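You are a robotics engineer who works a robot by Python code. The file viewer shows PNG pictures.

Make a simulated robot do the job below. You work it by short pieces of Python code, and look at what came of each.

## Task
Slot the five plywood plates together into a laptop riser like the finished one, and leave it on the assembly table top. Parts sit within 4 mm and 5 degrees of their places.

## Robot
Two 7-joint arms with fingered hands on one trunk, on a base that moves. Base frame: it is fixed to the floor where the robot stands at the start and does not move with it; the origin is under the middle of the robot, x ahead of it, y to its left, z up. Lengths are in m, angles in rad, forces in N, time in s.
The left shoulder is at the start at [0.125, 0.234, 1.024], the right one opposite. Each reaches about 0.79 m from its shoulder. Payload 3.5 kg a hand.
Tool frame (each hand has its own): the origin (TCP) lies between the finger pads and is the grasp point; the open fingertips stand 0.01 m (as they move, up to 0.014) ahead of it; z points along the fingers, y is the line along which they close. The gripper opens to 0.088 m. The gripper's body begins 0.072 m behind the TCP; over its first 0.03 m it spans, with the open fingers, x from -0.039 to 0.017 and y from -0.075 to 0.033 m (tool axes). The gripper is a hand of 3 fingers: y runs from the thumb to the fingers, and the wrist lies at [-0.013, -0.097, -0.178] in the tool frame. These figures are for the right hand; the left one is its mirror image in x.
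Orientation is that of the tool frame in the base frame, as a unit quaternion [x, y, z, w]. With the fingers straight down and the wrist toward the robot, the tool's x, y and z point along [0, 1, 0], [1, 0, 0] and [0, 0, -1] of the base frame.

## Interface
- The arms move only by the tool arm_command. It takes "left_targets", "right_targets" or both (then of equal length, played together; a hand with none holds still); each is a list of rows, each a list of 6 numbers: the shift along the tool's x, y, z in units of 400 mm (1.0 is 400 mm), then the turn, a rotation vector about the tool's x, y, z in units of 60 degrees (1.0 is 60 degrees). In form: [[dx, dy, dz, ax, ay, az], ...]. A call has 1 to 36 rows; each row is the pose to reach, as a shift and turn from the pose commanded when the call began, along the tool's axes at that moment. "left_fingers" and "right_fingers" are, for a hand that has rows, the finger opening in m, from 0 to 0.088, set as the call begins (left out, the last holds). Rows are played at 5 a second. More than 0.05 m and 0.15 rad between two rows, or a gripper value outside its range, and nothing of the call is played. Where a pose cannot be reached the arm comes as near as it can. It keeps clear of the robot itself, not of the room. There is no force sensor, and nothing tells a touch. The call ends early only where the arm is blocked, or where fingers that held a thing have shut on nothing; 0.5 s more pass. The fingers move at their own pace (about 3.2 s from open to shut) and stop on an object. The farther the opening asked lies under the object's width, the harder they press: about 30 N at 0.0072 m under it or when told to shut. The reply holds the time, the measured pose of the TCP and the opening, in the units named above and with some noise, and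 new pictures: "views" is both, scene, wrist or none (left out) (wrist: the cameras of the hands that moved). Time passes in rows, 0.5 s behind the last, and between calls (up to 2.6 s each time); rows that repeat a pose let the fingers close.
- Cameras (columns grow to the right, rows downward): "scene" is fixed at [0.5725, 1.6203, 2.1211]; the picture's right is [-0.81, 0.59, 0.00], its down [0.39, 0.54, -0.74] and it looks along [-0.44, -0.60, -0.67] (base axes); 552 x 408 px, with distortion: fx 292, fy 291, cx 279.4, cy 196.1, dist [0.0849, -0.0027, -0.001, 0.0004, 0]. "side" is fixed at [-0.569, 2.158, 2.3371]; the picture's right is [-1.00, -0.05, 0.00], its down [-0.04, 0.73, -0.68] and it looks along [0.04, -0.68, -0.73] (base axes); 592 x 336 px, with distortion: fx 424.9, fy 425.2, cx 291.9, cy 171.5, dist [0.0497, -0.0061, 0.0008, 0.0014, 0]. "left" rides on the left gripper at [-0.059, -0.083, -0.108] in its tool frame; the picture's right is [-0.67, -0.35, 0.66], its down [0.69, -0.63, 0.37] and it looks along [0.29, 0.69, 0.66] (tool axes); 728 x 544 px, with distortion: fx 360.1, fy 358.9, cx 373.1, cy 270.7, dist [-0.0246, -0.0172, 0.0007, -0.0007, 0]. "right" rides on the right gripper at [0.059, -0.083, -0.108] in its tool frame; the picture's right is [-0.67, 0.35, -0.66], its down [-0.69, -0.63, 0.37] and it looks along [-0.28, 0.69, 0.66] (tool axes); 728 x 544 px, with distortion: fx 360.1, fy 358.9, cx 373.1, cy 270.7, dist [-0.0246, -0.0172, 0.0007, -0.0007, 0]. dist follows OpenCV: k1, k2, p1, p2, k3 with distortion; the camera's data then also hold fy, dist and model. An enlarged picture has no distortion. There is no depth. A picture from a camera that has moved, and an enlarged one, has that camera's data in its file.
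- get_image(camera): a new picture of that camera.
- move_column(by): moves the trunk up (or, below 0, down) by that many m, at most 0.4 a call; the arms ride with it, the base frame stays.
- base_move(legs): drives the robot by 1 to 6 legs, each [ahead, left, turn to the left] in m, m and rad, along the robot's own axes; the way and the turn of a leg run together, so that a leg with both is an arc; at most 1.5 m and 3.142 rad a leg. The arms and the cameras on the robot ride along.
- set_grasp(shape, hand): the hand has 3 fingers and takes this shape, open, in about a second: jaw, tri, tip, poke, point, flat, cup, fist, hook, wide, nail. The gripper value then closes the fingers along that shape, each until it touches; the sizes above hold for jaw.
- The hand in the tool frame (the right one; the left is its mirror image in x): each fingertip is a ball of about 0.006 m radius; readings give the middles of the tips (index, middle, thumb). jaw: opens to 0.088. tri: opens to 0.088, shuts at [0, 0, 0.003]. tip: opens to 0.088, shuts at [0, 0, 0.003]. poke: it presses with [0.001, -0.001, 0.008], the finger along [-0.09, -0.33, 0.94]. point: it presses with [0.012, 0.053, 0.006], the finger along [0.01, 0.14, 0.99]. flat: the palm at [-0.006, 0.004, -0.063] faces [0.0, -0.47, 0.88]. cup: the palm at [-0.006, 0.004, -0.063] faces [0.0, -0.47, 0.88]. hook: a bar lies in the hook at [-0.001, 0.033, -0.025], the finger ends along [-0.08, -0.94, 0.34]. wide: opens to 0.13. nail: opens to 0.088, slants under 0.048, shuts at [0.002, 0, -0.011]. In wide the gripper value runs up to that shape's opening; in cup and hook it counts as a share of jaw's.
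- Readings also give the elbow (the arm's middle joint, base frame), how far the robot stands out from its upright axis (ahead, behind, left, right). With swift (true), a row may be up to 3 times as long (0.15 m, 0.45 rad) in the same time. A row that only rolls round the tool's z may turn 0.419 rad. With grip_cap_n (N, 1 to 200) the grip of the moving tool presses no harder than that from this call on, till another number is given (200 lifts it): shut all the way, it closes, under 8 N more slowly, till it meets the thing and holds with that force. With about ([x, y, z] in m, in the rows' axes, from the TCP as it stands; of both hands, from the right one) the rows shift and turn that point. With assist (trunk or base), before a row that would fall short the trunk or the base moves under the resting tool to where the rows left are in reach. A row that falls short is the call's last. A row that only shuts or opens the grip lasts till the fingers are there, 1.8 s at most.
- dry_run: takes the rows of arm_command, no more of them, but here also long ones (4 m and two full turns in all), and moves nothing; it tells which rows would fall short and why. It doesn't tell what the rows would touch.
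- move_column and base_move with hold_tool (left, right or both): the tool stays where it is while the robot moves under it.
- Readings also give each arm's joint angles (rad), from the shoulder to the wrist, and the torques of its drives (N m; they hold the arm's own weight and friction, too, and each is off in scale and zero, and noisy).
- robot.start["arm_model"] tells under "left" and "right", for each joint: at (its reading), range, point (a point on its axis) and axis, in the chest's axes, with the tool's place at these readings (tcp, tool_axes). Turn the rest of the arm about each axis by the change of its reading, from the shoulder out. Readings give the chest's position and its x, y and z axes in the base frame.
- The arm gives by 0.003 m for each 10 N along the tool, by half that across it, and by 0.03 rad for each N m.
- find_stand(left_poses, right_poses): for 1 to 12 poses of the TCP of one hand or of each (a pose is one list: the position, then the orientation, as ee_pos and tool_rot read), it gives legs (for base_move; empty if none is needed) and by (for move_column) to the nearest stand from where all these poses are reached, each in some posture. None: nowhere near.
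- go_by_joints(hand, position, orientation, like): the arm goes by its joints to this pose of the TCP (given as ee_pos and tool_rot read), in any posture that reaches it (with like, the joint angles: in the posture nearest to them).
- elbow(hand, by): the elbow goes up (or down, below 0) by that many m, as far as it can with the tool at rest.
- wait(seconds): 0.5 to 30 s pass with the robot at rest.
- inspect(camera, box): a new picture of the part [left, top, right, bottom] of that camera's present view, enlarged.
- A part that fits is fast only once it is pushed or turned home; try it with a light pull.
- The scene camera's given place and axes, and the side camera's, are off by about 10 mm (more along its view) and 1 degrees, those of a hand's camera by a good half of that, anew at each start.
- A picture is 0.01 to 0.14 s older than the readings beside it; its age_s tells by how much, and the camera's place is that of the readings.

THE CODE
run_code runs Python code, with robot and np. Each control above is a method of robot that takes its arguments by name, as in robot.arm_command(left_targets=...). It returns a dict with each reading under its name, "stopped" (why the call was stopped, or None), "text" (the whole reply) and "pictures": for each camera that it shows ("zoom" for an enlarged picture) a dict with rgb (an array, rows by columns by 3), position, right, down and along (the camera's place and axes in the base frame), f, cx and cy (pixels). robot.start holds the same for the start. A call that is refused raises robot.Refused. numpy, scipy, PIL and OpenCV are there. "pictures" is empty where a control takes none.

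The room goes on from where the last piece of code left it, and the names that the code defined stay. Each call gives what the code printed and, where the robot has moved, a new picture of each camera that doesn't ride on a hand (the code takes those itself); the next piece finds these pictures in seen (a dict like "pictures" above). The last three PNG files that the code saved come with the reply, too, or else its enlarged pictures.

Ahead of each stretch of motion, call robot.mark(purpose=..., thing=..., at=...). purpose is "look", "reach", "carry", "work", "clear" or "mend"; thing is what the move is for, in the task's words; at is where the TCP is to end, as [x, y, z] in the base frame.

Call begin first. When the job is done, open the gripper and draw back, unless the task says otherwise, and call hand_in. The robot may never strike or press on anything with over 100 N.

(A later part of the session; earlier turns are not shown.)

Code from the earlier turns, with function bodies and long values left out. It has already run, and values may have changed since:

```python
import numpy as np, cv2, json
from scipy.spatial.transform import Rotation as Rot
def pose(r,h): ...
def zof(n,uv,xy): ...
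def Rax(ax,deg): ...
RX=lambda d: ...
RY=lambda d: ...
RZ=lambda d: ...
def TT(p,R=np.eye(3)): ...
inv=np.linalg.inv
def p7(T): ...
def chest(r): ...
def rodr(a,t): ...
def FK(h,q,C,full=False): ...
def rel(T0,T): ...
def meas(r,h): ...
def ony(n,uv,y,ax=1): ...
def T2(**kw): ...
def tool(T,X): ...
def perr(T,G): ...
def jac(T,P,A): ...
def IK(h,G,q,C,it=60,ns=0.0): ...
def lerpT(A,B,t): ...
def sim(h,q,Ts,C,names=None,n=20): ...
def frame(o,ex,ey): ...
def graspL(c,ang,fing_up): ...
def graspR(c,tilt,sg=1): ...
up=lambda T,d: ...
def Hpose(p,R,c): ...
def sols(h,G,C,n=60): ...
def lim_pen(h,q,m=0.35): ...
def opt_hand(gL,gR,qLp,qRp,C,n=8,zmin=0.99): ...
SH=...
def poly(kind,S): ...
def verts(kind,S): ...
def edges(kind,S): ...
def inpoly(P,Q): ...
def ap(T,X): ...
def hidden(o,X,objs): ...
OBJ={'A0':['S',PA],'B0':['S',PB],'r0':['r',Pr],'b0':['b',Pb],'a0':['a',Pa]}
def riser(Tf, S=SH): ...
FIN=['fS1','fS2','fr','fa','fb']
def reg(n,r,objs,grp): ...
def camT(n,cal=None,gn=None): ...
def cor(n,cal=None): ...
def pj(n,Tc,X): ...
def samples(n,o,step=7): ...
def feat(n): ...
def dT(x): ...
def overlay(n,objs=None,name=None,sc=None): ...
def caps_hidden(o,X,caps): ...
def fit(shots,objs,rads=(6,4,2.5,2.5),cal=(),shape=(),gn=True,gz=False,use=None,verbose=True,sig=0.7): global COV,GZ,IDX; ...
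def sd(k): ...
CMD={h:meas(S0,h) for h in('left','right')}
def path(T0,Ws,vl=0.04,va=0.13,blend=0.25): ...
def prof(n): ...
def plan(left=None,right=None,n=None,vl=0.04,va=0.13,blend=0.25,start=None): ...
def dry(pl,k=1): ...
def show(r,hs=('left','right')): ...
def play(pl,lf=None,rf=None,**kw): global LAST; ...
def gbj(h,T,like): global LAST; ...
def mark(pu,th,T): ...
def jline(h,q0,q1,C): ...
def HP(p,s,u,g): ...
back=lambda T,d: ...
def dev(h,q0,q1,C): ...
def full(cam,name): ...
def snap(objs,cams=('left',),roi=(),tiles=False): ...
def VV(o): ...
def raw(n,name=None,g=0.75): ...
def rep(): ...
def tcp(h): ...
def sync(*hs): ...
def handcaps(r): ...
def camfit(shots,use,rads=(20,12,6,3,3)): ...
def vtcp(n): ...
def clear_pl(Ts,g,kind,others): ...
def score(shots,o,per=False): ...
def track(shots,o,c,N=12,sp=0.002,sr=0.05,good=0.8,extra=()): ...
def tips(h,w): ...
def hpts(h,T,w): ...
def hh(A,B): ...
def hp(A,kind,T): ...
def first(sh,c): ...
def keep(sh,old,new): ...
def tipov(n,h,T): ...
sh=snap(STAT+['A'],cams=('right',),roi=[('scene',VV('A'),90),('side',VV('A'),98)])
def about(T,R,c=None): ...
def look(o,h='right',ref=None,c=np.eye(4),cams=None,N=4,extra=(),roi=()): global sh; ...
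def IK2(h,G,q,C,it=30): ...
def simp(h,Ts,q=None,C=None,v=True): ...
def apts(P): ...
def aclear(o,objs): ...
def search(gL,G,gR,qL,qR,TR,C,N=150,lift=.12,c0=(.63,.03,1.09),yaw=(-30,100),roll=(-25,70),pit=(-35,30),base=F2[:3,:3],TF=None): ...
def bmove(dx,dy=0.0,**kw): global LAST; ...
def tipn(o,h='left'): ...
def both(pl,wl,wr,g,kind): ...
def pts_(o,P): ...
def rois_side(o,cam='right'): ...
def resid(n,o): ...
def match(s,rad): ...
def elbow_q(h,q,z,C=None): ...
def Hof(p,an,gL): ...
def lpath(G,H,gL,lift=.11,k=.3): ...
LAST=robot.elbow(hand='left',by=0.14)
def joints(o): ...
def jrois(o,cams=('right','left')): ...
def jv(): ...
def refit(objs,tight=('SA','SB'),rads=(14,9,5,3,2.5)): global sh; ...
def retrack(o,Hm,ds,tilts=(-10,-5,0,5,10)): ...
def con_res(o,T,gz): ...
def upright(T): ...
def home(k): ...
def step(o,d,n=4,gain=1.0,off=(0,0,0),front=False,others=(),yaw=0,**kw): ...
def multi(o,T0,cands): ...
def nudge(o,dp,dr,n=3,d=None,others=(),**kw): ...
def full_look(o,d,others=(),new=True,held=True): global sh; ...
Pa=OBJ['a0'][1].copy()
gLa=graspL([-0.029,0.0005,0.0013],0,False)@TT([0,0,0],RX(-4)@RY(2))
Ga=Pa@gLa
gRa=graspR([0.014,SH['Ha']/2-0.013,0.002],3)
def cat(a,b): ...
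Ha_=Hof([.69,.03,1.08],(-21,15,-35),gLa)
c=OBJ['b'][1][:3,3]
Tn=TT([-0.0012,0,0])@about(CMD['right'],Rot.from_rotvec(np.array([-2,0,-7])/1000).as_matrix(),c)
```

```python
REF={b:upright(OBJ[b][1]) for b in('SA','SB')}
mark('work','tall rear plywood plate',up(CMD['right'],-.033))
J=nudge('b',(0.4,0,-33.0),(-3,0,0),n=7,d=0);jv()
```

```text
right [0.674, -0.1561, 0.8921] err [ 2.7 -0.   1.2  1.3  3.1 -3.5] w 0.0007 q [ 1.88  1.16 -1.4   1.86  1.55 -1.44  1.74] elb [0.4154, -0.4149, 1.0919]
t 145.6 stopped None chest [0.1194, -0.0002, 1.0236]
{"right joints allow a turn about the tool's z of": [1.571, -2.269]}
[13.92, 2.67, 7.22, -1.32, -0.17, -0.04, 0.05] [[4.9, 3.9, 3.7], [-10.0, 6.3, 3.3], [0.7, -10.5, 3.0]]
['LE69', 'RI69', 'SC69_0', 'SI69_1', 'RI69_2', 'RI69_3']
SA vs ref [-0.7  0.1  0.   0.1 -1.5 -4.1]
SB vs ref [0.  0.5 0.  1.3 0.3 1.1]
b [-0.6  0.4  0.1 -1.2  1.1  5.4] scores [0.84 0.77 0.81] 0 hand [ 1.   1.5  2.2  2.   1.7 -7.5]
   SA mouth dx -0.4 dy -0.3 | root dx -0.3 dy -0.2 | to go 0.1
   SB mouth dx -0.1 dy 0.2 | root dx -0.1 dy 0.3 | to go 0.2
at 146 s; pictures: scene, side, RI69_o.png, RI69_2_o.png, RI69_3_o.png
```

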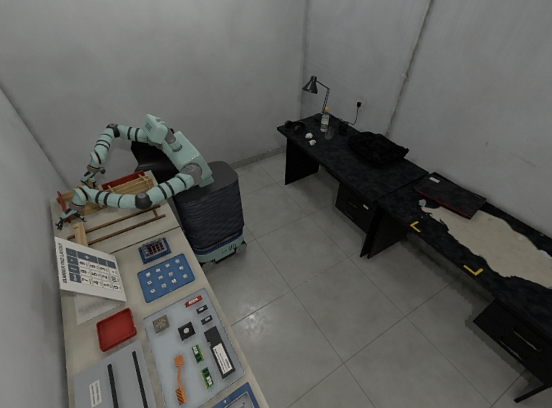

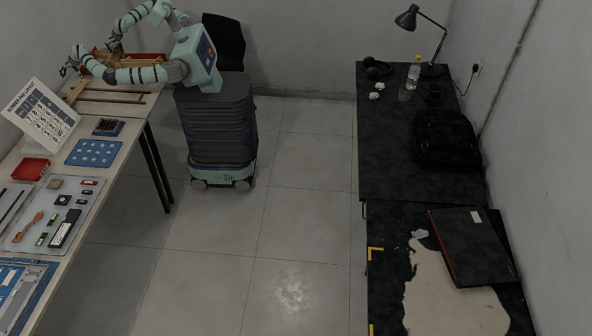

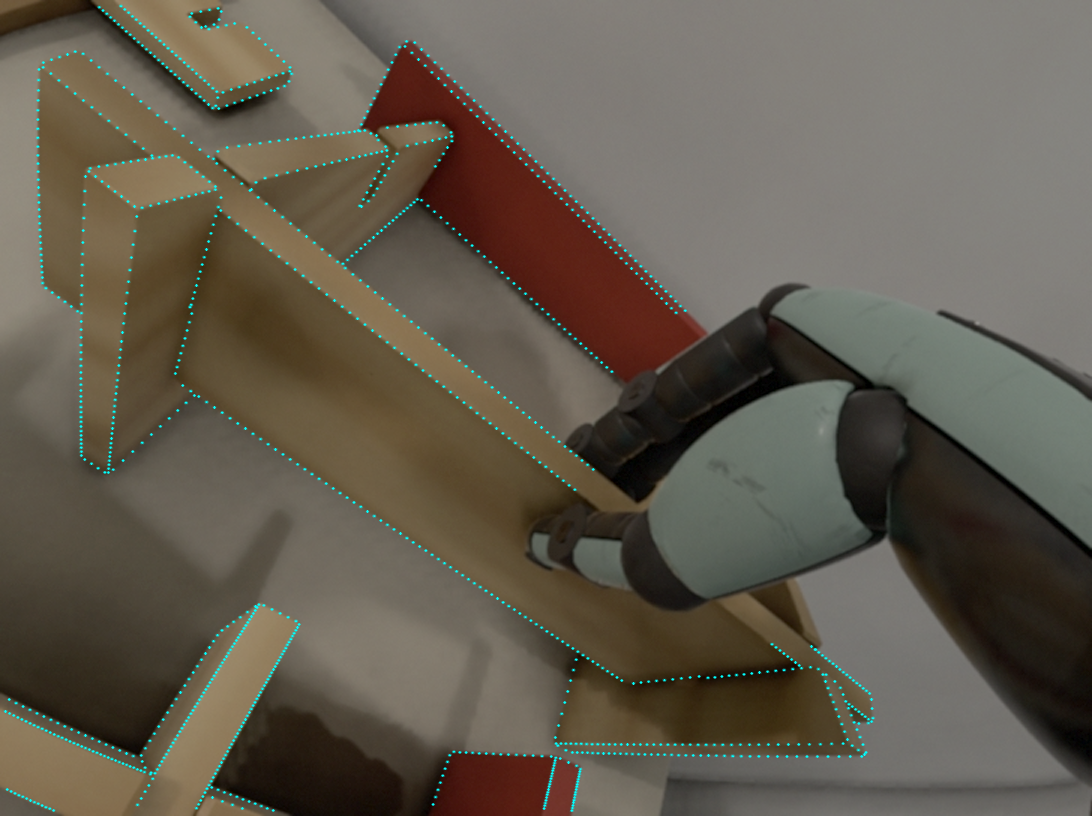

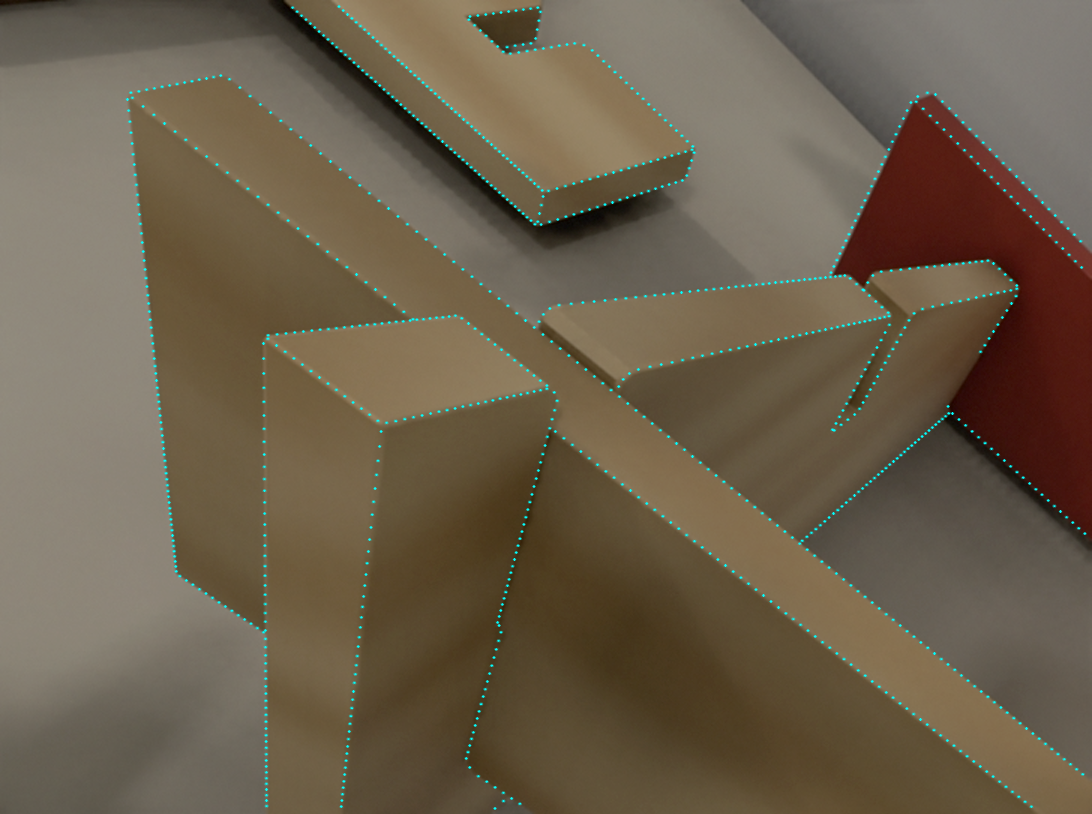

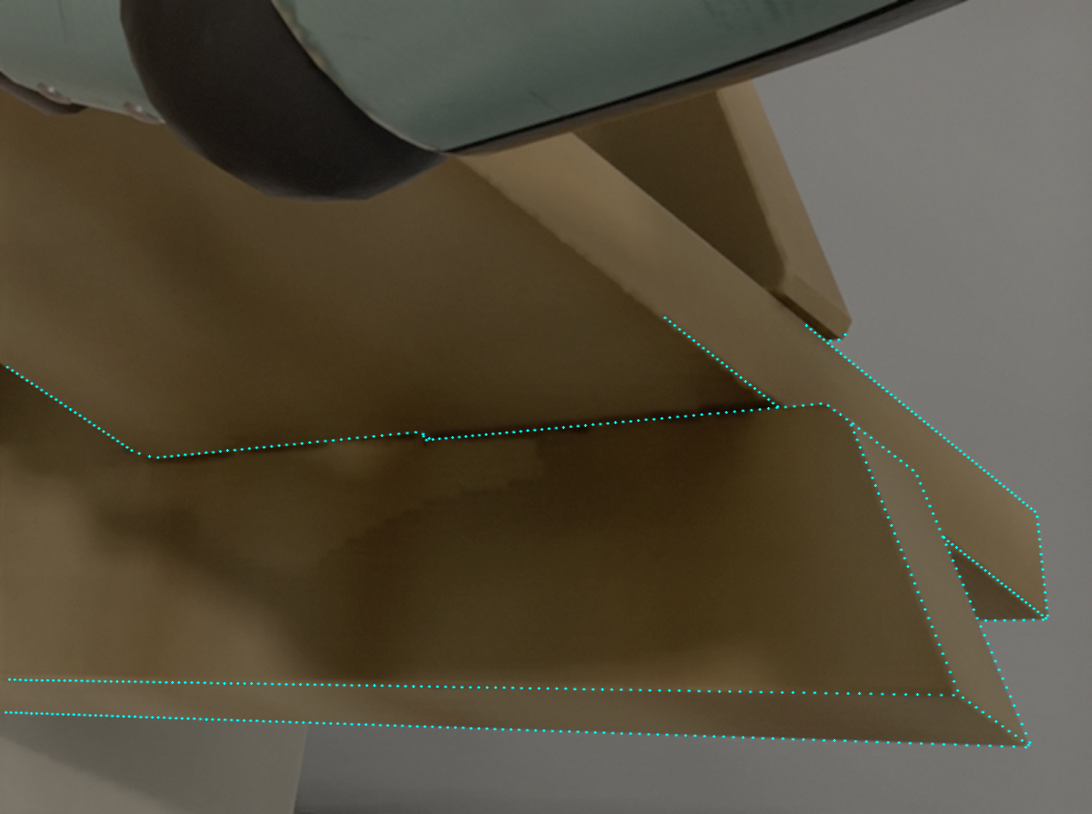

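```python
REF={b:upright(OBJ[b][1]) for b in('SA','SB')}
OBJ['a']=['a',Pa.copy()];STAT=['SA','SB','r','b']+FIN
look('a','left',Pa,N=1);tipn('a');overlay(first(sh,'left'))
print((perr(gLa,inv(OBJ['a'][1])@up(vtcp(first(sh,'left')),-0.085))*1000).round(1))
print((perr(OBJ['a'][1]@gLa,up(vtcp(first(sh,'left')),-0.085))*1000).round(1))
print('hand clear',[int(1000*hp(hpts('left',Ga,.06),*OBJ[b])) for b in ('SA','r','b')])
```

```text
['LE70', 'SC70_0', 'SI70_1']
track a 0 [(126, 136), (49, 130), (92, 107)] sd [0.2 0.2 0.3 8.1 2.1 1.7]
plate [ -0.7   1.2   0.6  -3.5 -12.7   1.5] hand [-0.1  0.6  2.6 -0.4  1.  -1.1] tips [[-4.9, 49.4, 1.8], [9.6, 51.8, 1.8], [0.2, -53.2, -0.7]]
tips on plate [[-34.8, -50.7, 89.0], [-20.3, -53.1, 89.7], [-29.5, 51.9, 85.9]] 0.0914
[-0.6 -0.7  1.9 13.8 -2.5 -2.6]
[ 0.6 -0.6  1.9  3.1 13.7 -2.6]
hand clear [82, 116, 56]
at 146 s; pictures: LE70_o.png
```

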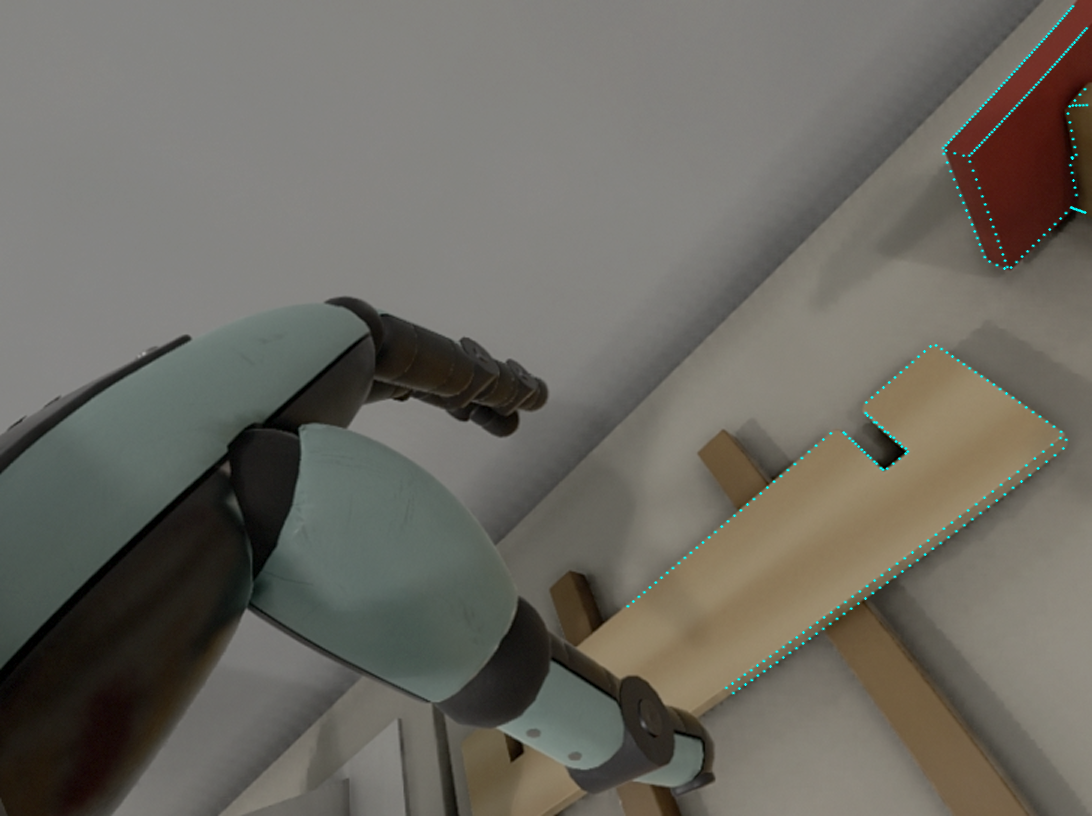

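```python
Ga=TT([-0.0006,0.0012,-0.0017])@Pa@gLa
TRb=CMD['right'].copy()
mark('clear','tall rear plywood plate',up(TRb,.075))
play({'right':[up(TRb,.001)],'left':[CMD['left']]},rf=0.032,lf=SH['Ha']+0.015)
mark('reach','narrow middle plywood plate',Ga)
pl=plan(left=[Ga],right=[up(TRb,.075)],n=5);dry(pl);play(pl)
look('a','left',Pa,N=1,cams=('left','right'));tipn('a');overlay(first(sh,'left'));overlay(first(sh,'right'));print(LAST['left_joint torques'])
```

```text
right [0.674, -0.1564, 0.8922] err [ 2.7 -0.3  0.3  1.3  3.  -2.1] w 0.0039 q [ 1.88  1.17 -1.4   1.86  1.56 -1.44  1.74] elb [0.4127, -0.4126, 1.0913]
left [0.8133, 0.124, 0.9042] err [ 1.2 -1.3  0.9 -2.1  0.2 -1.1] w 0.0688 q [ 1.79  0.73 -1.12  1.09  1.43 -1.4   1.15] elb [0.4722, 0.3095, 1.0386]
t 146.2 stopped None chest [0.1215, -0.0006, 1.0231]
{"left joints allow a turn about the tool's z of": [1.047, -1.047], "right joints allow a turn about the tool's z of": [1.571, -2.269]}
dry 5 every row is in reach
left [0.8126, 0.1248, 0.8166] err [ 1.1 -1.7 -0.  -2.1  0.2 -1.1] w 0.0617 q [ 1.67  0.7  -1.19  1.11  1.28 -1.23  1.18] elb [0.4716, 0.3083, 0.9984]
right [0.6746, -0.1566, 0.9666] err [ 3.3 -0.5  0.7  1.2  0.3 -3.5] w 0.0299 q [ 2.01  1.18 -1.35  1.8   1.76 -1.56  1.68] elb [0.4077, -0.4104, 1.1223]
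t 148.4 stopped None chest [0.1218, 0.0, 1.0224]
{"left joints allow a turn about the tool's z of": [1.047, -1.047], "right joints allow a turn about the tool's z of": [1.571, -2.094]}
['RI71', 'LE71', 'SC71_0', 'SI71_1']
track a 0 [(84, 88), (153, 170), (15, 91), (71, 87)] sd [0.1 0.2 0.2 4.8 1.6 1.5]
plate [ -0.    0.7  -0.2   1.5 -11.3   5.3] hand [ 0.8  0.4 -0.4 -3.3  2.   0.2] tips [[-5.0, 35.7, 3.3], [8.6, 35.5, 2.8], [0.3, -36.8, 3.0]]
tips on plate [[-33.1, -35.3, -2.0], [-19.6, -35.1, -1.1], [-27.5, 37.1, -5.6]] 0.0617
[17.6, 5.15, 4.24, 0.07, -0.23, 0.16, -0.08]
at 148 s; pictures: scene, side, LE71_o.png, RI71_o.png
```

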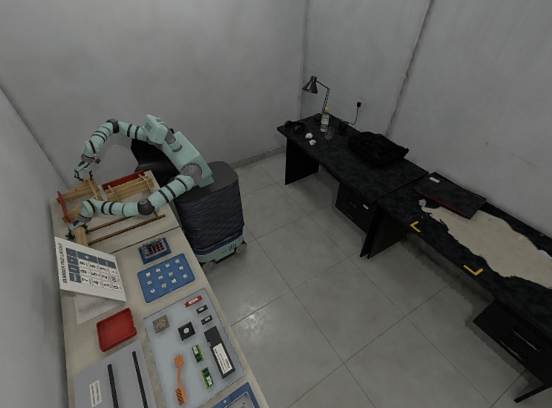

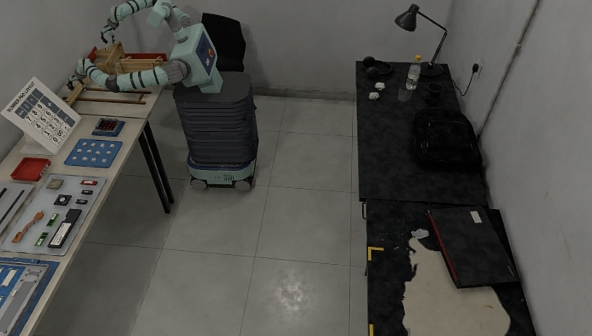

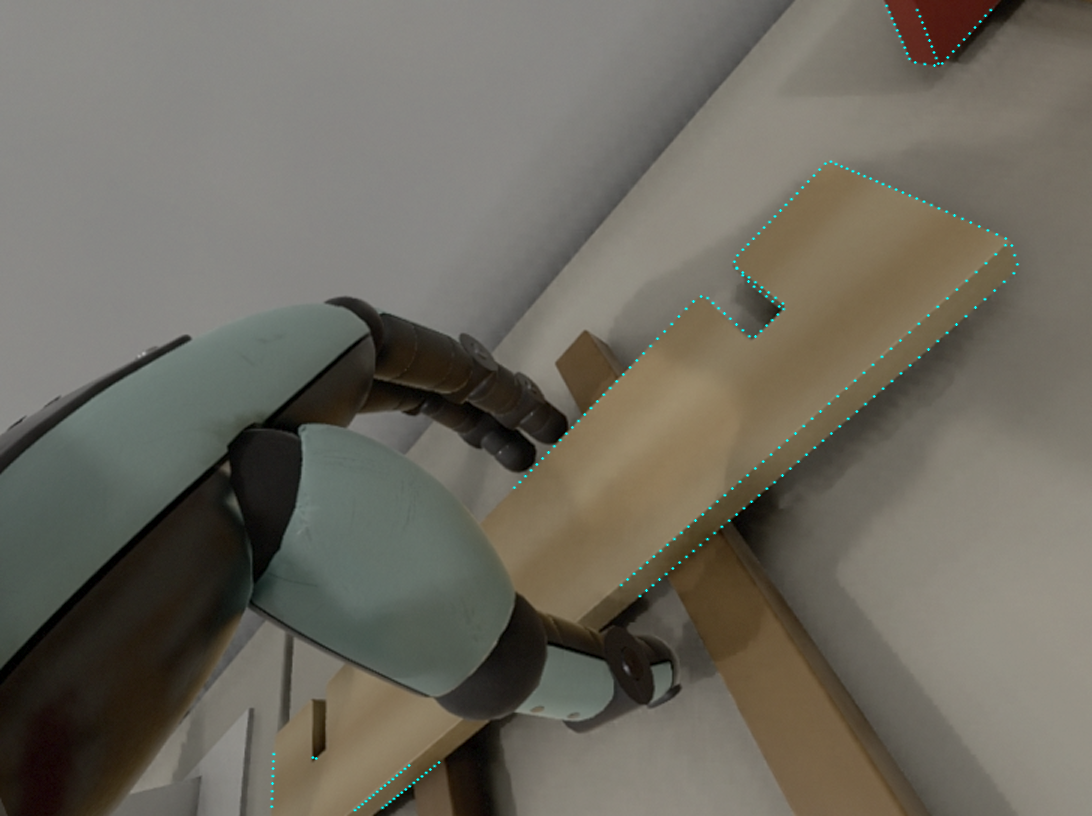

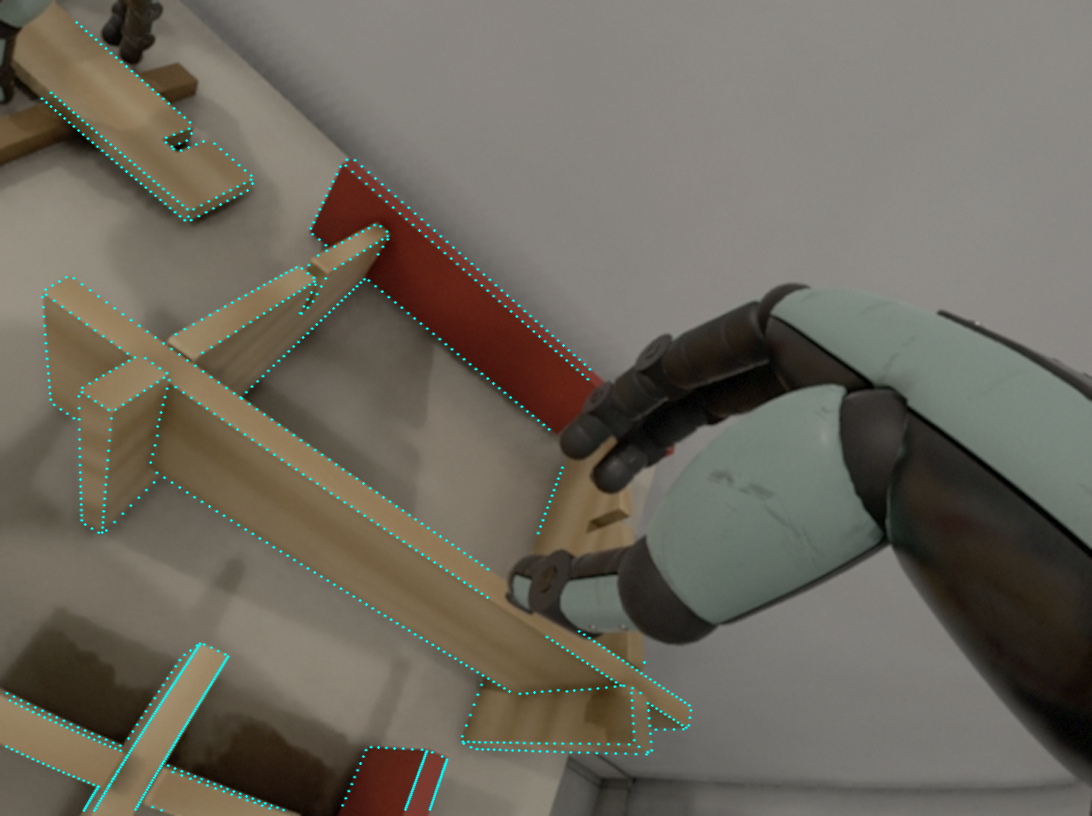

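```python
Ga=TT([0.0005,0,0.0019])@Ga
play({'left':[Ga]*4},lf=SH['Ha']-0.013,grip_cap_n=25)
look('a','left',Pa,N=1,cams=('left','right'));tipn('a');overlay(first(sh,'left'));print(LAST['left_joint torques'])
```

```text
left [0.8125, 0.1261, 0.82] err [ 0.5 -0.4  1.5 -2.   0.3 -4. ] w 0.0359 q [ 1.67  0.7  -1.19  1.11  1.28 -1.24  1.18] elb [0.4709, 0.3094, 1.0026]
t 149.7 stopped None chest [0.1219, -0.0001, 1.0223]
{"left joints allow a turn about the tool's z of": [1.047, -1.047]}
['RI72', 'LE72', 'SC72_0', 'SI72_1']
track a 0 [(80, 84), (159, 172), (11, 81), (68, 84)] sd [0.1 0.2 0.2 4.8 1.5 1.4]
plate [  0.4   0.5   0.1   1.2 -20.6  22.3] hand [ 0.9  0.5 -0.  -2.1  0.2  0.3] tips [[-4.4, 26.0, 4.4], [9.9, 26.1, 2.3], [0.0, -26.6, 2.7]]
tips on plate [[-32.6, -25.4, -1.8], [-18.4, -25.7, 0.7], [-27.2, 27.1, -2.6]] 0.0359
[16.99, 5.42, 4.12, 0.55, -0.22, 0.17, -0.02]
at 150 s; pictures: scene, side, LE72_o.png
```

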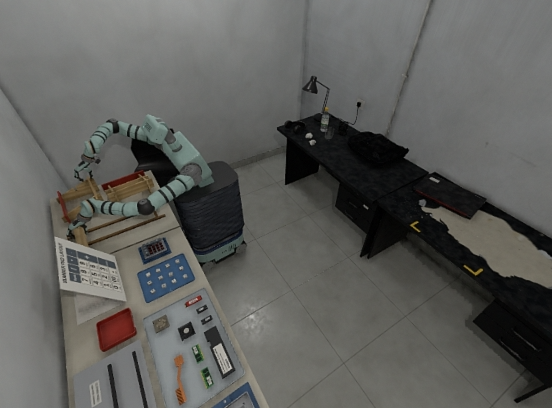

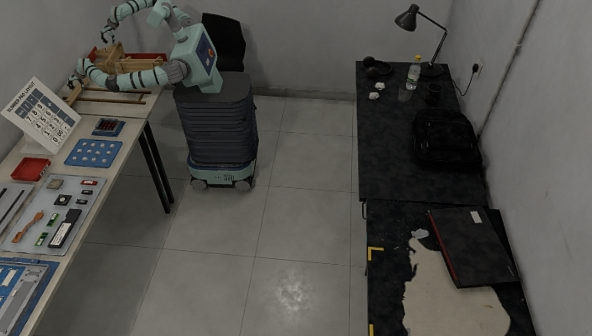

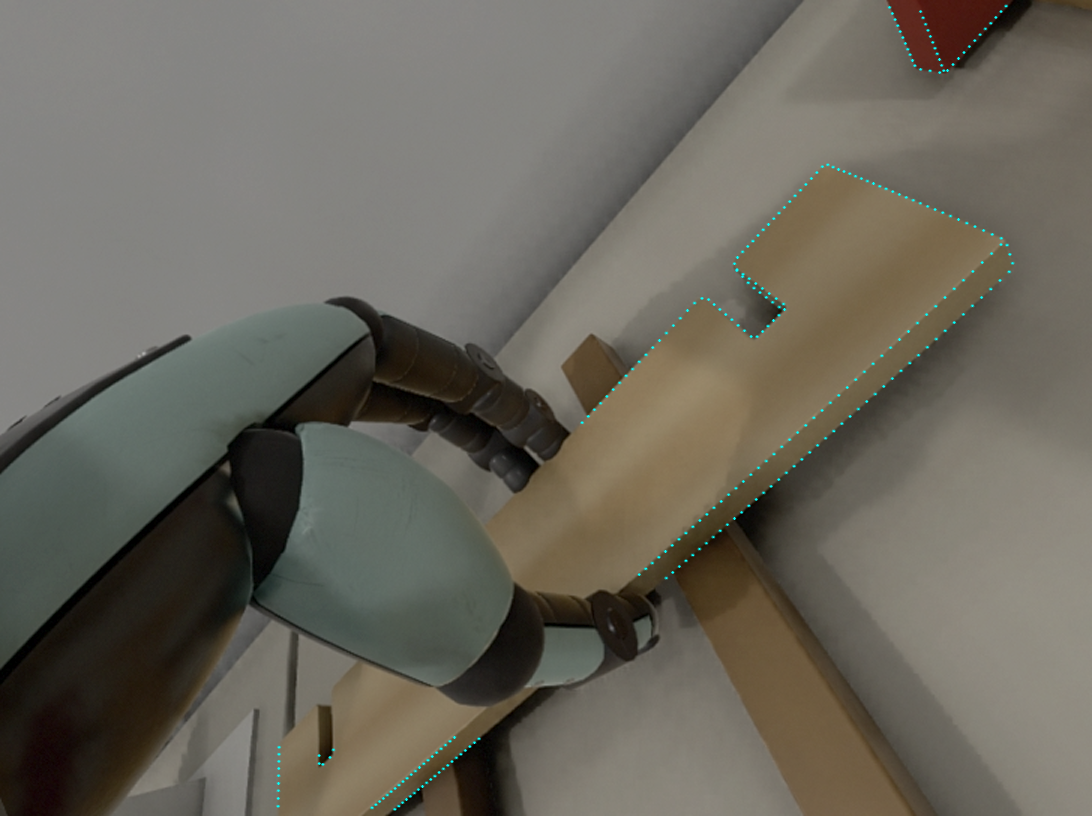

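```python
mark('carry','narrow middle plywood plate',Ha_@gLa)
play({'left':[up(Ga,d) for d in(.002,.007,.014,.02)]})
OBJ['a'][1]=up(OBJ['a'][1],.019)
look('a','left',up(Pa,.02),cams=('left','right'));tipn('a');overlay(first(sh,'left'));print(LAST['left_joint torques'])
```

```text
left [0.8128, 0.1244, 0.8397] err [ 0.8 -2.1  1.2 -2.2 -2.6 -1.2] w 0.0373 q [ 1.7   0.72 -1.18  1.12  1.32 -1.28  1.18] elb [0.4703, 0.3124, 1.0087]
t 150.8 stopped None chest [0.1219, -0.0001, 1.0224]
{"left joints allow a turn about the tool's z of": [1.047, -1.047]}
['RI73', 'LE73', 'SC73_0', 'SI73_1']
track a 0 [(76, 83), (162, 185), (15, 85), (74, 91)] sd [0.1 0.2 0.2 4.7 1.4 1.4]
plate [ -0.5   0.5  -2.5 -80.2 -19.9   9.8] hand [ 0.4  0.6 -0.3 -3.6 -1.3  0.7] tips [[-4.8, 25.0, 1.8], [9.9, 26.1, 2.3], [-0.1, -27.2, 2.5]]
tips on plate [[-32.8, -25.1, 0.4], [-18.2, -26.4, 1.5], [-27.4, 26.9, -2.3]] 0.0373
[17.7, 5.04, 4.35, -0.17, -0.3, 0.18, -0.08]
at 151 s; pictures: scene, side, LE73_o.png
```

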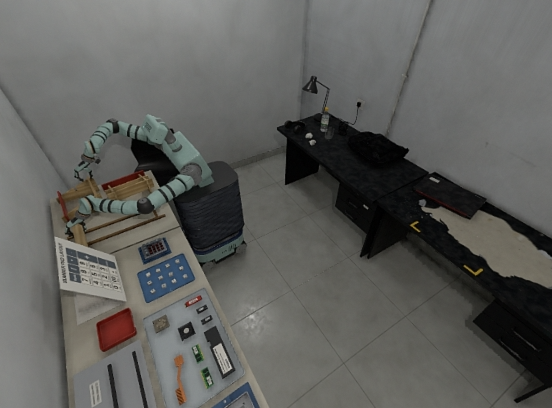

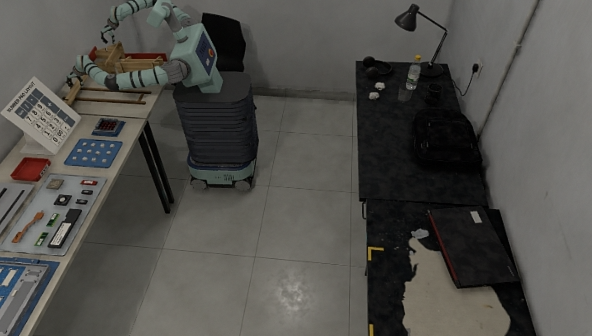

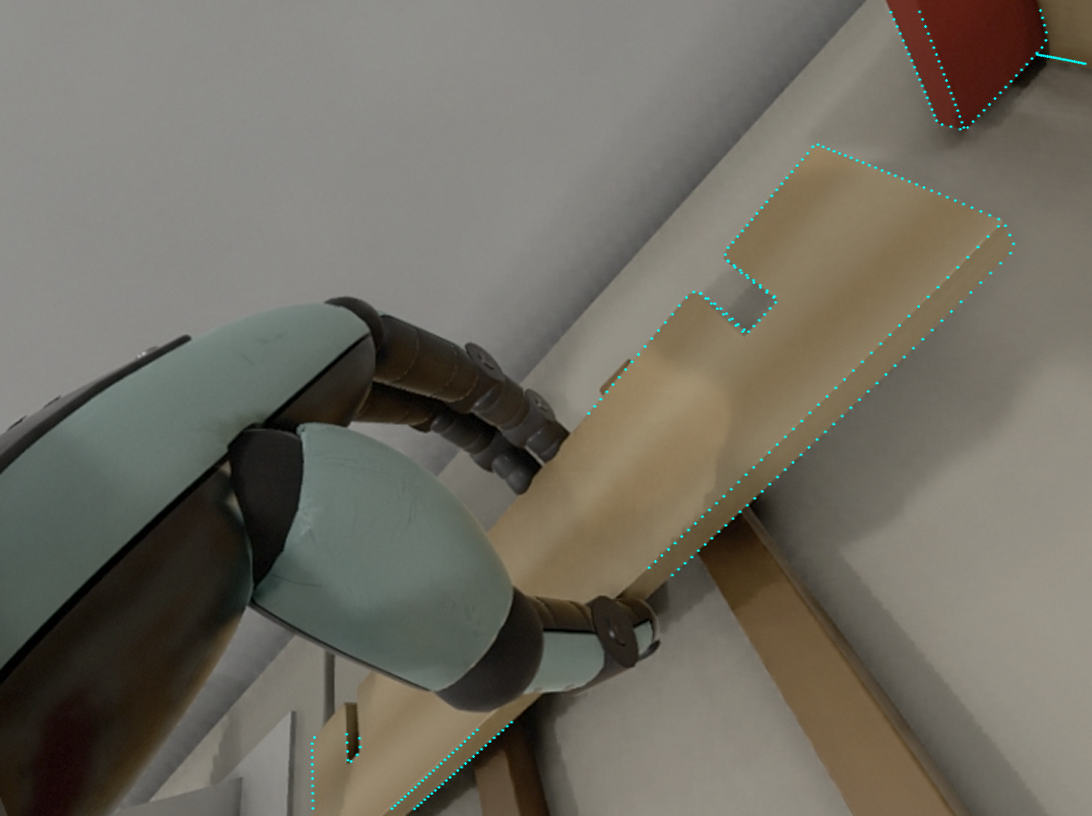

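```python
gL=inv(OBJ['a'][1])@CMD['left']
TFa=home('a')@gRa
for p,an in [([.69,.03,1.08],(-21,15,-35)),([.70,.02,1.08],(-21,15,-32)),([.71,.01,1.08],(-25,15,-30))]:
    H=Hof(p,an,gL)
    pl=plan(left=lpath(CMD['left'],H,gL,.11,.4),right=[up(CMD['right'],.04),back(H@gRa,.105)],vl=.03,va=.11)
    a=simp('left',pl['left']);b=simp('right',pl['right']);print('arm clear',round(aclear(a,FIN+['SA']),3),round(aclear(b,FIN+['SA','SB']),3))
    clear_pl(pl['left'],gL,'a',FIN+['SA','b','r'])
    print('hh',[int(1000*hh(hpts('left',x,.04),hpts('right',y,.03))) for x,y in zip(pl['left'],pl['right'])])
    print('rp',[int(1000*hp(hpts('right',y,.03),'a',x@inv(gL))) for x,y in zip(pl['left'],pl['right'])])
    print('final hh',hh(hpts('left',H@gL,.04),hpts('right',H@gRa,.03)),hh(hpts('left',H@gL,.07),hpts('right',H@gRa,.005)))
    b2=simp('right',plan(right=[H@gRa],start={'right':back(H@gRa,.105)})['right'],b['q'])
    p3=plan(right=[TT(-0.025*H[:3,2])@H@gRa,up(TFa,.15),up(TFa,.07)],start={'right':H@gRa},vl=.03,va=.105)
    b3=simp('right',p3['right'],b2['q']);clear_pl(p3['right'],gRa,'a',FIN+['SA','SB','b','r'])
    dry(pl);print()
print('hand vs others',[int(1000*hp(hpts('right',TFa,0.032),*OBJ[b])) for b in ['SA','SB','r','b']])
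```

```text
l 19 [ 1.93  0.8  -0.92  1.01  2.56 -1.79  2.04] {'err': 0.0, 'step': 0.104, 'ez': 1.012, 'wz': 1.019, 'marg': 0.302, 'q6': 1.278} [0.46 0.32 1.09] [0.69 0.18 1.21]
r 19 [ 2.25  0.86 -1.07  1.85  1.61 -1.43  0.74] {'err': 0.0, 'step': 0.084, 'ez': 1.123, 'wz': 1.149, 'marg': 0.666, 'q6': 1.435} [ 0.44 -0.31  1.18] [ 0.45 -0.04  1.26]
arm clear 0.127 0.147
clear [36, 37, 50, 71, 93, 113, 126, 138, 144, 149, 152, 152, 147, 142, 137, 133, 119, 110, 107]
minz [27, 49, 78, 103, 120, 130, 134, 137, 140, 142, 144, 145, 146, 148, 152, 157, 164, 169, 171] maxx 0.841 maxy 0.285
hh [181, 180, 172, 153, 132, 112, 93, 79, 70, 65, 65, 67, 69, 73, 70, 70, 70, 67, 66]
rp [225, 223, 212, 192, 170, 147, 124, 104, 92, 85, 83, 83, 84, 82, 81, 80, 81, 83, 82]
final hh 0.014578187864460669 0.01357623756920209
r 5 [ 2.03  0.81 -1.11  1.79  1.36 -1.26  0.62] {'err': 0.0, 'step': 0.085, 'ez': 1.115, 'wz': 1.182, 'marg': 0.727, 'q6': 1.259} [ 0.46 -0.31  1.12] [ 0.51 -0.04  1.18]
r 18 [ 1.92  0.87 -1.3   1.33  1.64 -1.54  1.38] {'err': 0.0, 'step': 0.082, 'ez': 1.083, 'wz': 1.112, 'marg': 1.045, 'q6': 1.258} [ 0.46 -0.34  1.08] [ 0.66 -0.13  1.11]
clear [99, 84, 81, 81, 81, 84, 82, 79, 77, 77, 79, 84, 87, 84, 68, 42, 23, 17]
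minz [168, 165, 166, 167, 168, 170, 171, 173, 174, 176, 177, 178, 179, 172, 154, 126, 106, 99] maxx 0.783 maxy 0.093
dry 19 every row is in reach

l 19 [ 1.97  0.72 -0.92  0.86  2.57 -1.87  2.07] {'err': 0.0, 'step': 0.103, 'ez': 1.012, 'wz': 1.019, 'marg': 0.289, 'q6': 1.278} [0.47 0.29 1.1 ] [0.7  0.17 1.21]
r 19 [ 2.22  0.88 -1.04  1.79  1.67 -1.4   0.65] {'err': 0.0, 'step': 0.088, 'ez': 1.123, 'wz': 1.149, 'marg': 0.72, 'q6': 1.402} [ 0.44 -0.32  1.17] [ 0.47 -0.05  1.27]
arm clear 0.127 0.147
clear [36, 37, 51, 72, 94, 113, 127, 139, 144, 148, 151, 150, 144, 138, 133, 129, 114, 106, 103]
minz [27, 50, 79, 103, 121, 131, 135, 138, 141, 144, 146, 147, 149, 152, 156, 162, 169, 175, 177] maxx 0.841 maxy 0.285
hh [181, 180, 172, 154, 133, 113, 93, 79, 69, 65, 65, 66, 68, 73, 71, 71, 70, 67, 66]
rp [225, 222, 212, 192, 170, 147, 124, 105, 93, 86, 85, 84, 85, 84, 82, 81, 82, 83, 82]
final hh 0.014578187864460551 0.01357623756920218
r 5 [ 2.01  0.83 -1.08  1.74  1.43 -1.23  0.54] {'err': 0.0, 'step': 0.081, 'ez': 1.111, 'wz': 1.189, 'marg': 0.772, 'q6': 1.228} [ 0.46 -0.32  1.11] [ 0.53 -0.05  1.19]
r 18 [ 1.92  0.87 -1.3   1.33  1.64 -1.54  1.38] {'err': 0.0, 'step': 0.088, 'ez': 1.083, 'wz': 1.112, 'marg': 1.045, 'q6': 1.226} [ 0.46 -0.34  1.08] [ 0.66 -0.13  1.11]
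clear [95, 81, 79, 79, 81, 85, 83, 80, 79, 78, 81, 86, 88, 84, 68, 42, 23, 17]
minz [175, 171, 171, 172, 173, 174, 175, 176, 177, 178, 179, 179, 179, 172, 154, 126, 106, 99] maxx 0.791 maxy 0.083
dry 19 every row is in reach

l 19 [ 2.04  0.56 -0.86  0.54  2.6  -2.06  2.  ] {'err': 0.0, 'step': 0.103, 'ez': 1.012, 'wz': 1.019, 'marg': 0.265, 'q6': 1.278} [0.47 0.24 1.11] [0.73 0.16 1.22]
r 19 [ 2.23  0.87 -1.05  1.73  1.69 -1.43  0.68] {'err': 0.0, 'step': 0.085, 'ez': 1.123, 'wz': 1.149, 'marg': 0.738, 'q6': 1.431} [ 0.44 -0.31  1.17] [ 0.48 -0.05  1.28]
arm clear 0.127 0.147
clear [36, 37, 51, 71, 93, 112, 126, 139, 144, 148, 150, 150, 143, 137, 131, 127, 117, 108, 105]
minz [27, 50, 78, 103, 121, 131, 136, 140, 143, 146, 148, 150, 152, 155, 160, 166, 173, 179, 181] maxx 0.841 maxy 0.285
hh [181, 180, 173, 156, 135, 113, 93, 77, 67, 62, 61, 63, 65, 70, 69, 69, 70, 66, 66]
rp [225, 222, 212, 193, 170, 146, 123, 103, 91, 84, 82, 82, 83, 81, 80, 80, 81, 83, 82]
final hh 0.01457818786446053 0.013576237569202166
r 5 [ 2.02  0.83 -1.08  1.7   1.45 -1.25  0.57] {'err': 0.0, 'step': 0.081, 'ez': 1.113, 'wz': 1.193, 'marg': 0.815, 'q6': 1.254} [ 0.46 -0.32  1.11] [ 0.54 -0.05  1.19]
r 17 [ 1.92  0.87 -1.3   1.33  1.64 -1.54  1.38] {'err': 0.0, 'step': 0.088, 'ez': 1.084, 'wz': 1.112, 'marg': 1.042, 'q6': 1.254} [ 0.46 -0.34  1.08] [ 0.66 -0.13  1.11]
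clear [97, 83, 83, 84, 87, 86, 83, 81, 80, 82, 86, 89, 85, 69, 42, 23, 17]
minz [179, 175, 175, 176, 177, 177, 178, 179, 179, 180, 180, 180, 173, 155, 127, 106, 99] maxx 0.794 maxy 0.081
dry 19 every row is in reach

hand vs others [32, 85, 35, 40]
at 151 s; pictures: scene, side
```

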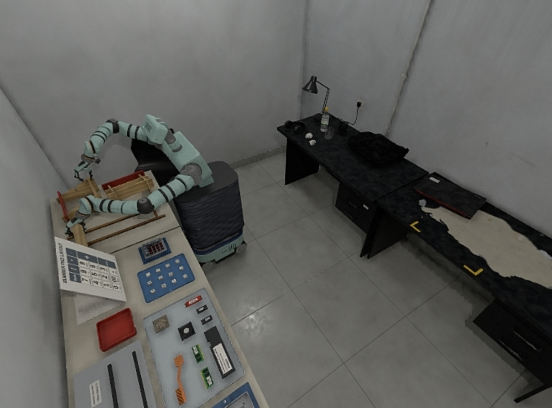

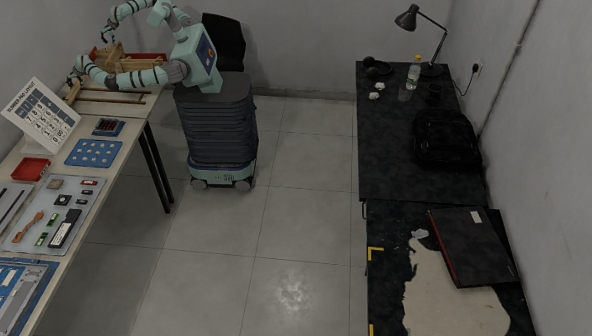

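```python
H=Hof([.69,.03,1.08],(-21,15,-35),gL)
pl=plan(left=lpath(CMD['left'],H,gL,.11,.4),right=[up(CMD['right'],.04),back(H@gRa,.105)],vl=.03,va=.11)
play(pl)
OBJ['a'][1]=CMD['left']@inv(gL)
look('a','left',H,cams=('left','right'));tipn('a');overlay(first(sh,'left'));overlay(first(sh,'right'))
print('right',(perr(CMD['right'],vtcp(first(sh,'right')))*1000).round(1),[round(score([n],'a'),2) for n in sh])
```

```text
left [0.691, 0.0303, 1.0817] err [ 1.   0.3  1.7 -0.4 -2.5 -5.1] w 0.0366 q [ 1.91  0.79 -0.88  1.01  2.53 -1.81  2.06] elb [0.4628, 0.3168, 1.0922]
right [0.5893, 0.0525, 1.1433] err [ 3.4  0.6 -0.7  5.1 -3.6 -1.4] w 0.0299 q [ 2.24  0.86 -1.07  1.86  1.59 -1.42  0.75] elb [0.431, -0.3125, 1.1803]
t 155.7 stopped None chest [0.1204, -0.0003, 1.0261]
{"left joints allow a turn about the tool's z of": [2.269, -0.524], "right joints allow a turn about the tool's z of": [1.745, -1.745]}
['RI74', 'LE74', 'SC74_0', 'SI74_1']
track a 0 [(168, 180), (151, 181), (10, 14), (29, 29)] sd [0.2 0.3 0.2 3.4 1.  1.2]
plate [  1.3   0.5   2.5   6.7 -13.3 -44.4] hand [ 0.4 -1.   1.9 -1.6 -0.3 -2. ] tips [[-4.8, 25.0, 1.8], [8.3, 26.3, 2.8], [-0.1, -27.2, 2.5]]
tips on plate [[-32.6, -25.3, 0.3], [-19.5, -26.5, 0.4], [-28.3, 26.8, -3.1]] 0.0366
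right [ 2.2 -1.4  0.3  5.6 -5.9 -4.4] [0.93, 0.83, 0.71, 1.0]
at 156 s; pictures: scene, side, LE74_o.png, RI74_o.png
```

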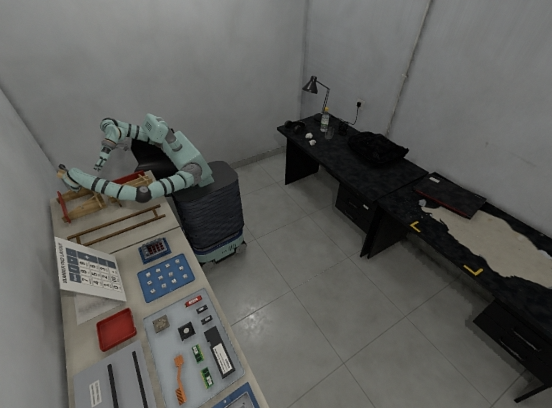

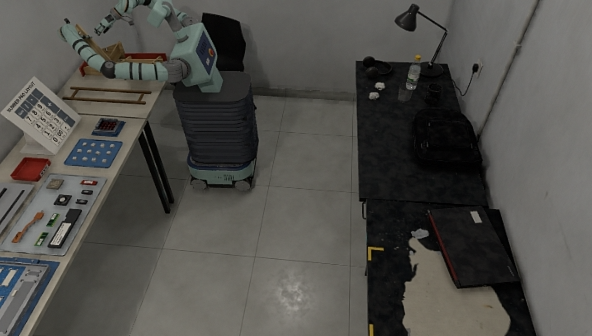

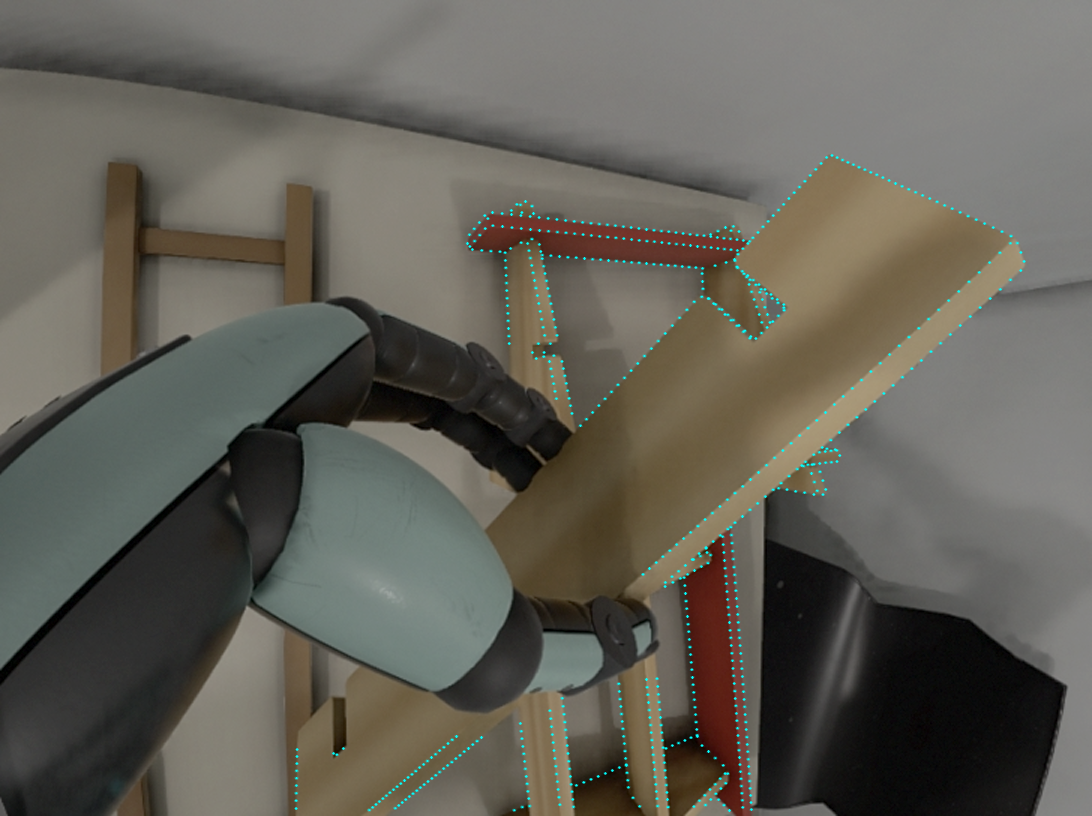

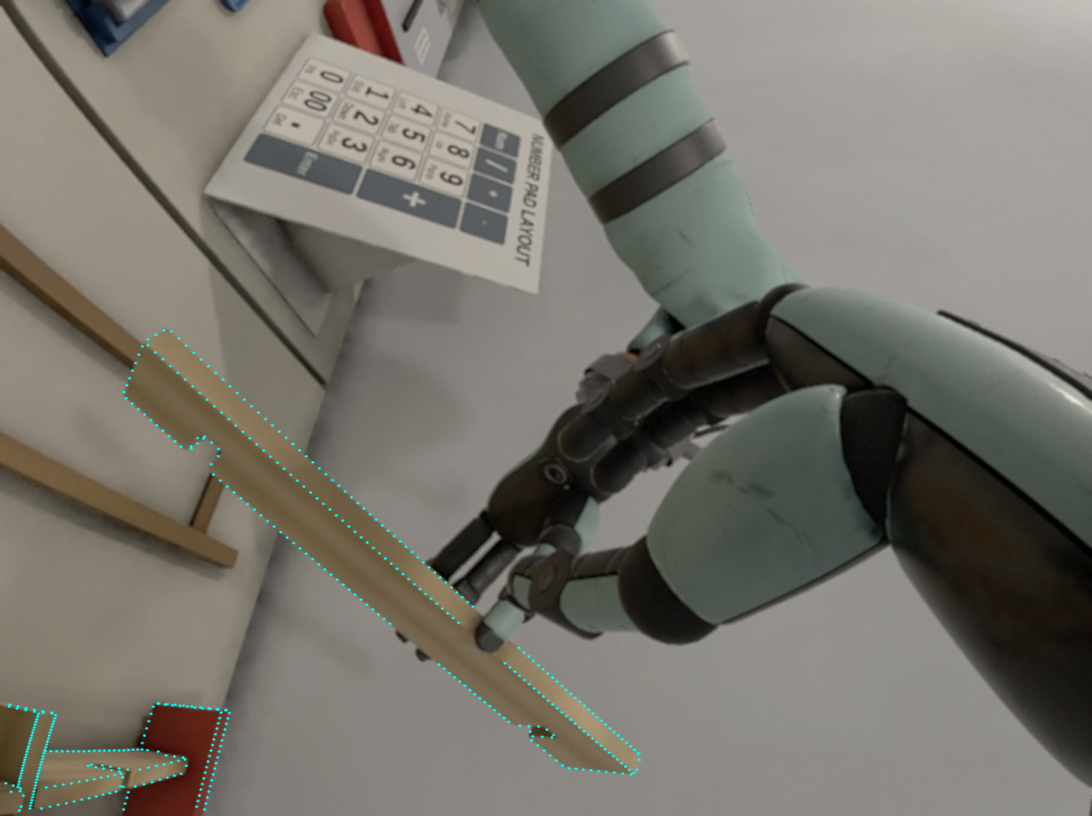

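```python
CMD['right']=lerpT(CMD['right'],vtcp(first(sh,'right')),.8)
VL=vtcp(first(sh,'left'));P1=OBJ['a'][1].copy()
gRa=graspR([0.012,SH['Ha']/2-0.012,0.002],2)
GR=P1@gRa
pl=plan(right=[back(GR,.05),GR],vl=.025)
cl=[int(1000*hh(hpts('left',VL,.045),hpts('right',y,.031))) for y in pl['right']];print('hh',cl)
print('rp',[int(1000*hp(hpts('right',y,.031),'a',P1)) for y in pl['right']])
dry(pl)
assert min(cl)>=6
mark('reach','narrow middle plywood plate',GR)
play(pl)
look('a','right',P1,cams=('left','right'));tipn('a','right');overlay(first(sh,'left'));overlay(first(sh,'right'))
```

```text
hh [61, 51, 34, 23, 13, 11, 10]
rp [74, 58, 39, 20, 7, 7, 7]
dry 7 every row is in reach
right [0.6571, 0.05, 1.0667] err [ 0.7  1.  -1.7 -5.5  4.   9. ] w 0.0299 q [ 2.05  0.81 -1.12  1.78  1.35 -1.28  0.67] elb [0.4547, -0.3093, 1.1252]
t 157.4 stopped None chest [0.1206, -0.0002, 1.0261]
{"right joints allow a turn about the tool's z of": [1.571, -2.094]}
['RI75', 'LE75', 'SC75_0', 'SI75_1']
track a 0 [(228, 233), (122, 149), (8, 13), (27, 27)] sd [0.2 0.3 0.2 3.1 1.1 1.2]
plate [ 0.  -0.1  0.5  7.3  9.3  3.3] hand [-0.5 -0.  -0.5 -5.5  2.6  3.8] tips [[5.3, 22.3, 2.6], [-9.7, 22.5, 2.3], [-1.2, -23.4, 3.9]]
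tips on plate [[18.5, 7.3, 23.9], [3.5, 8.3, 24.2], [11.5, 6.5, -21.8]] 0.0299
at 157 s; pictures: scene, side, LE75_o.png, RI75_o.png
```

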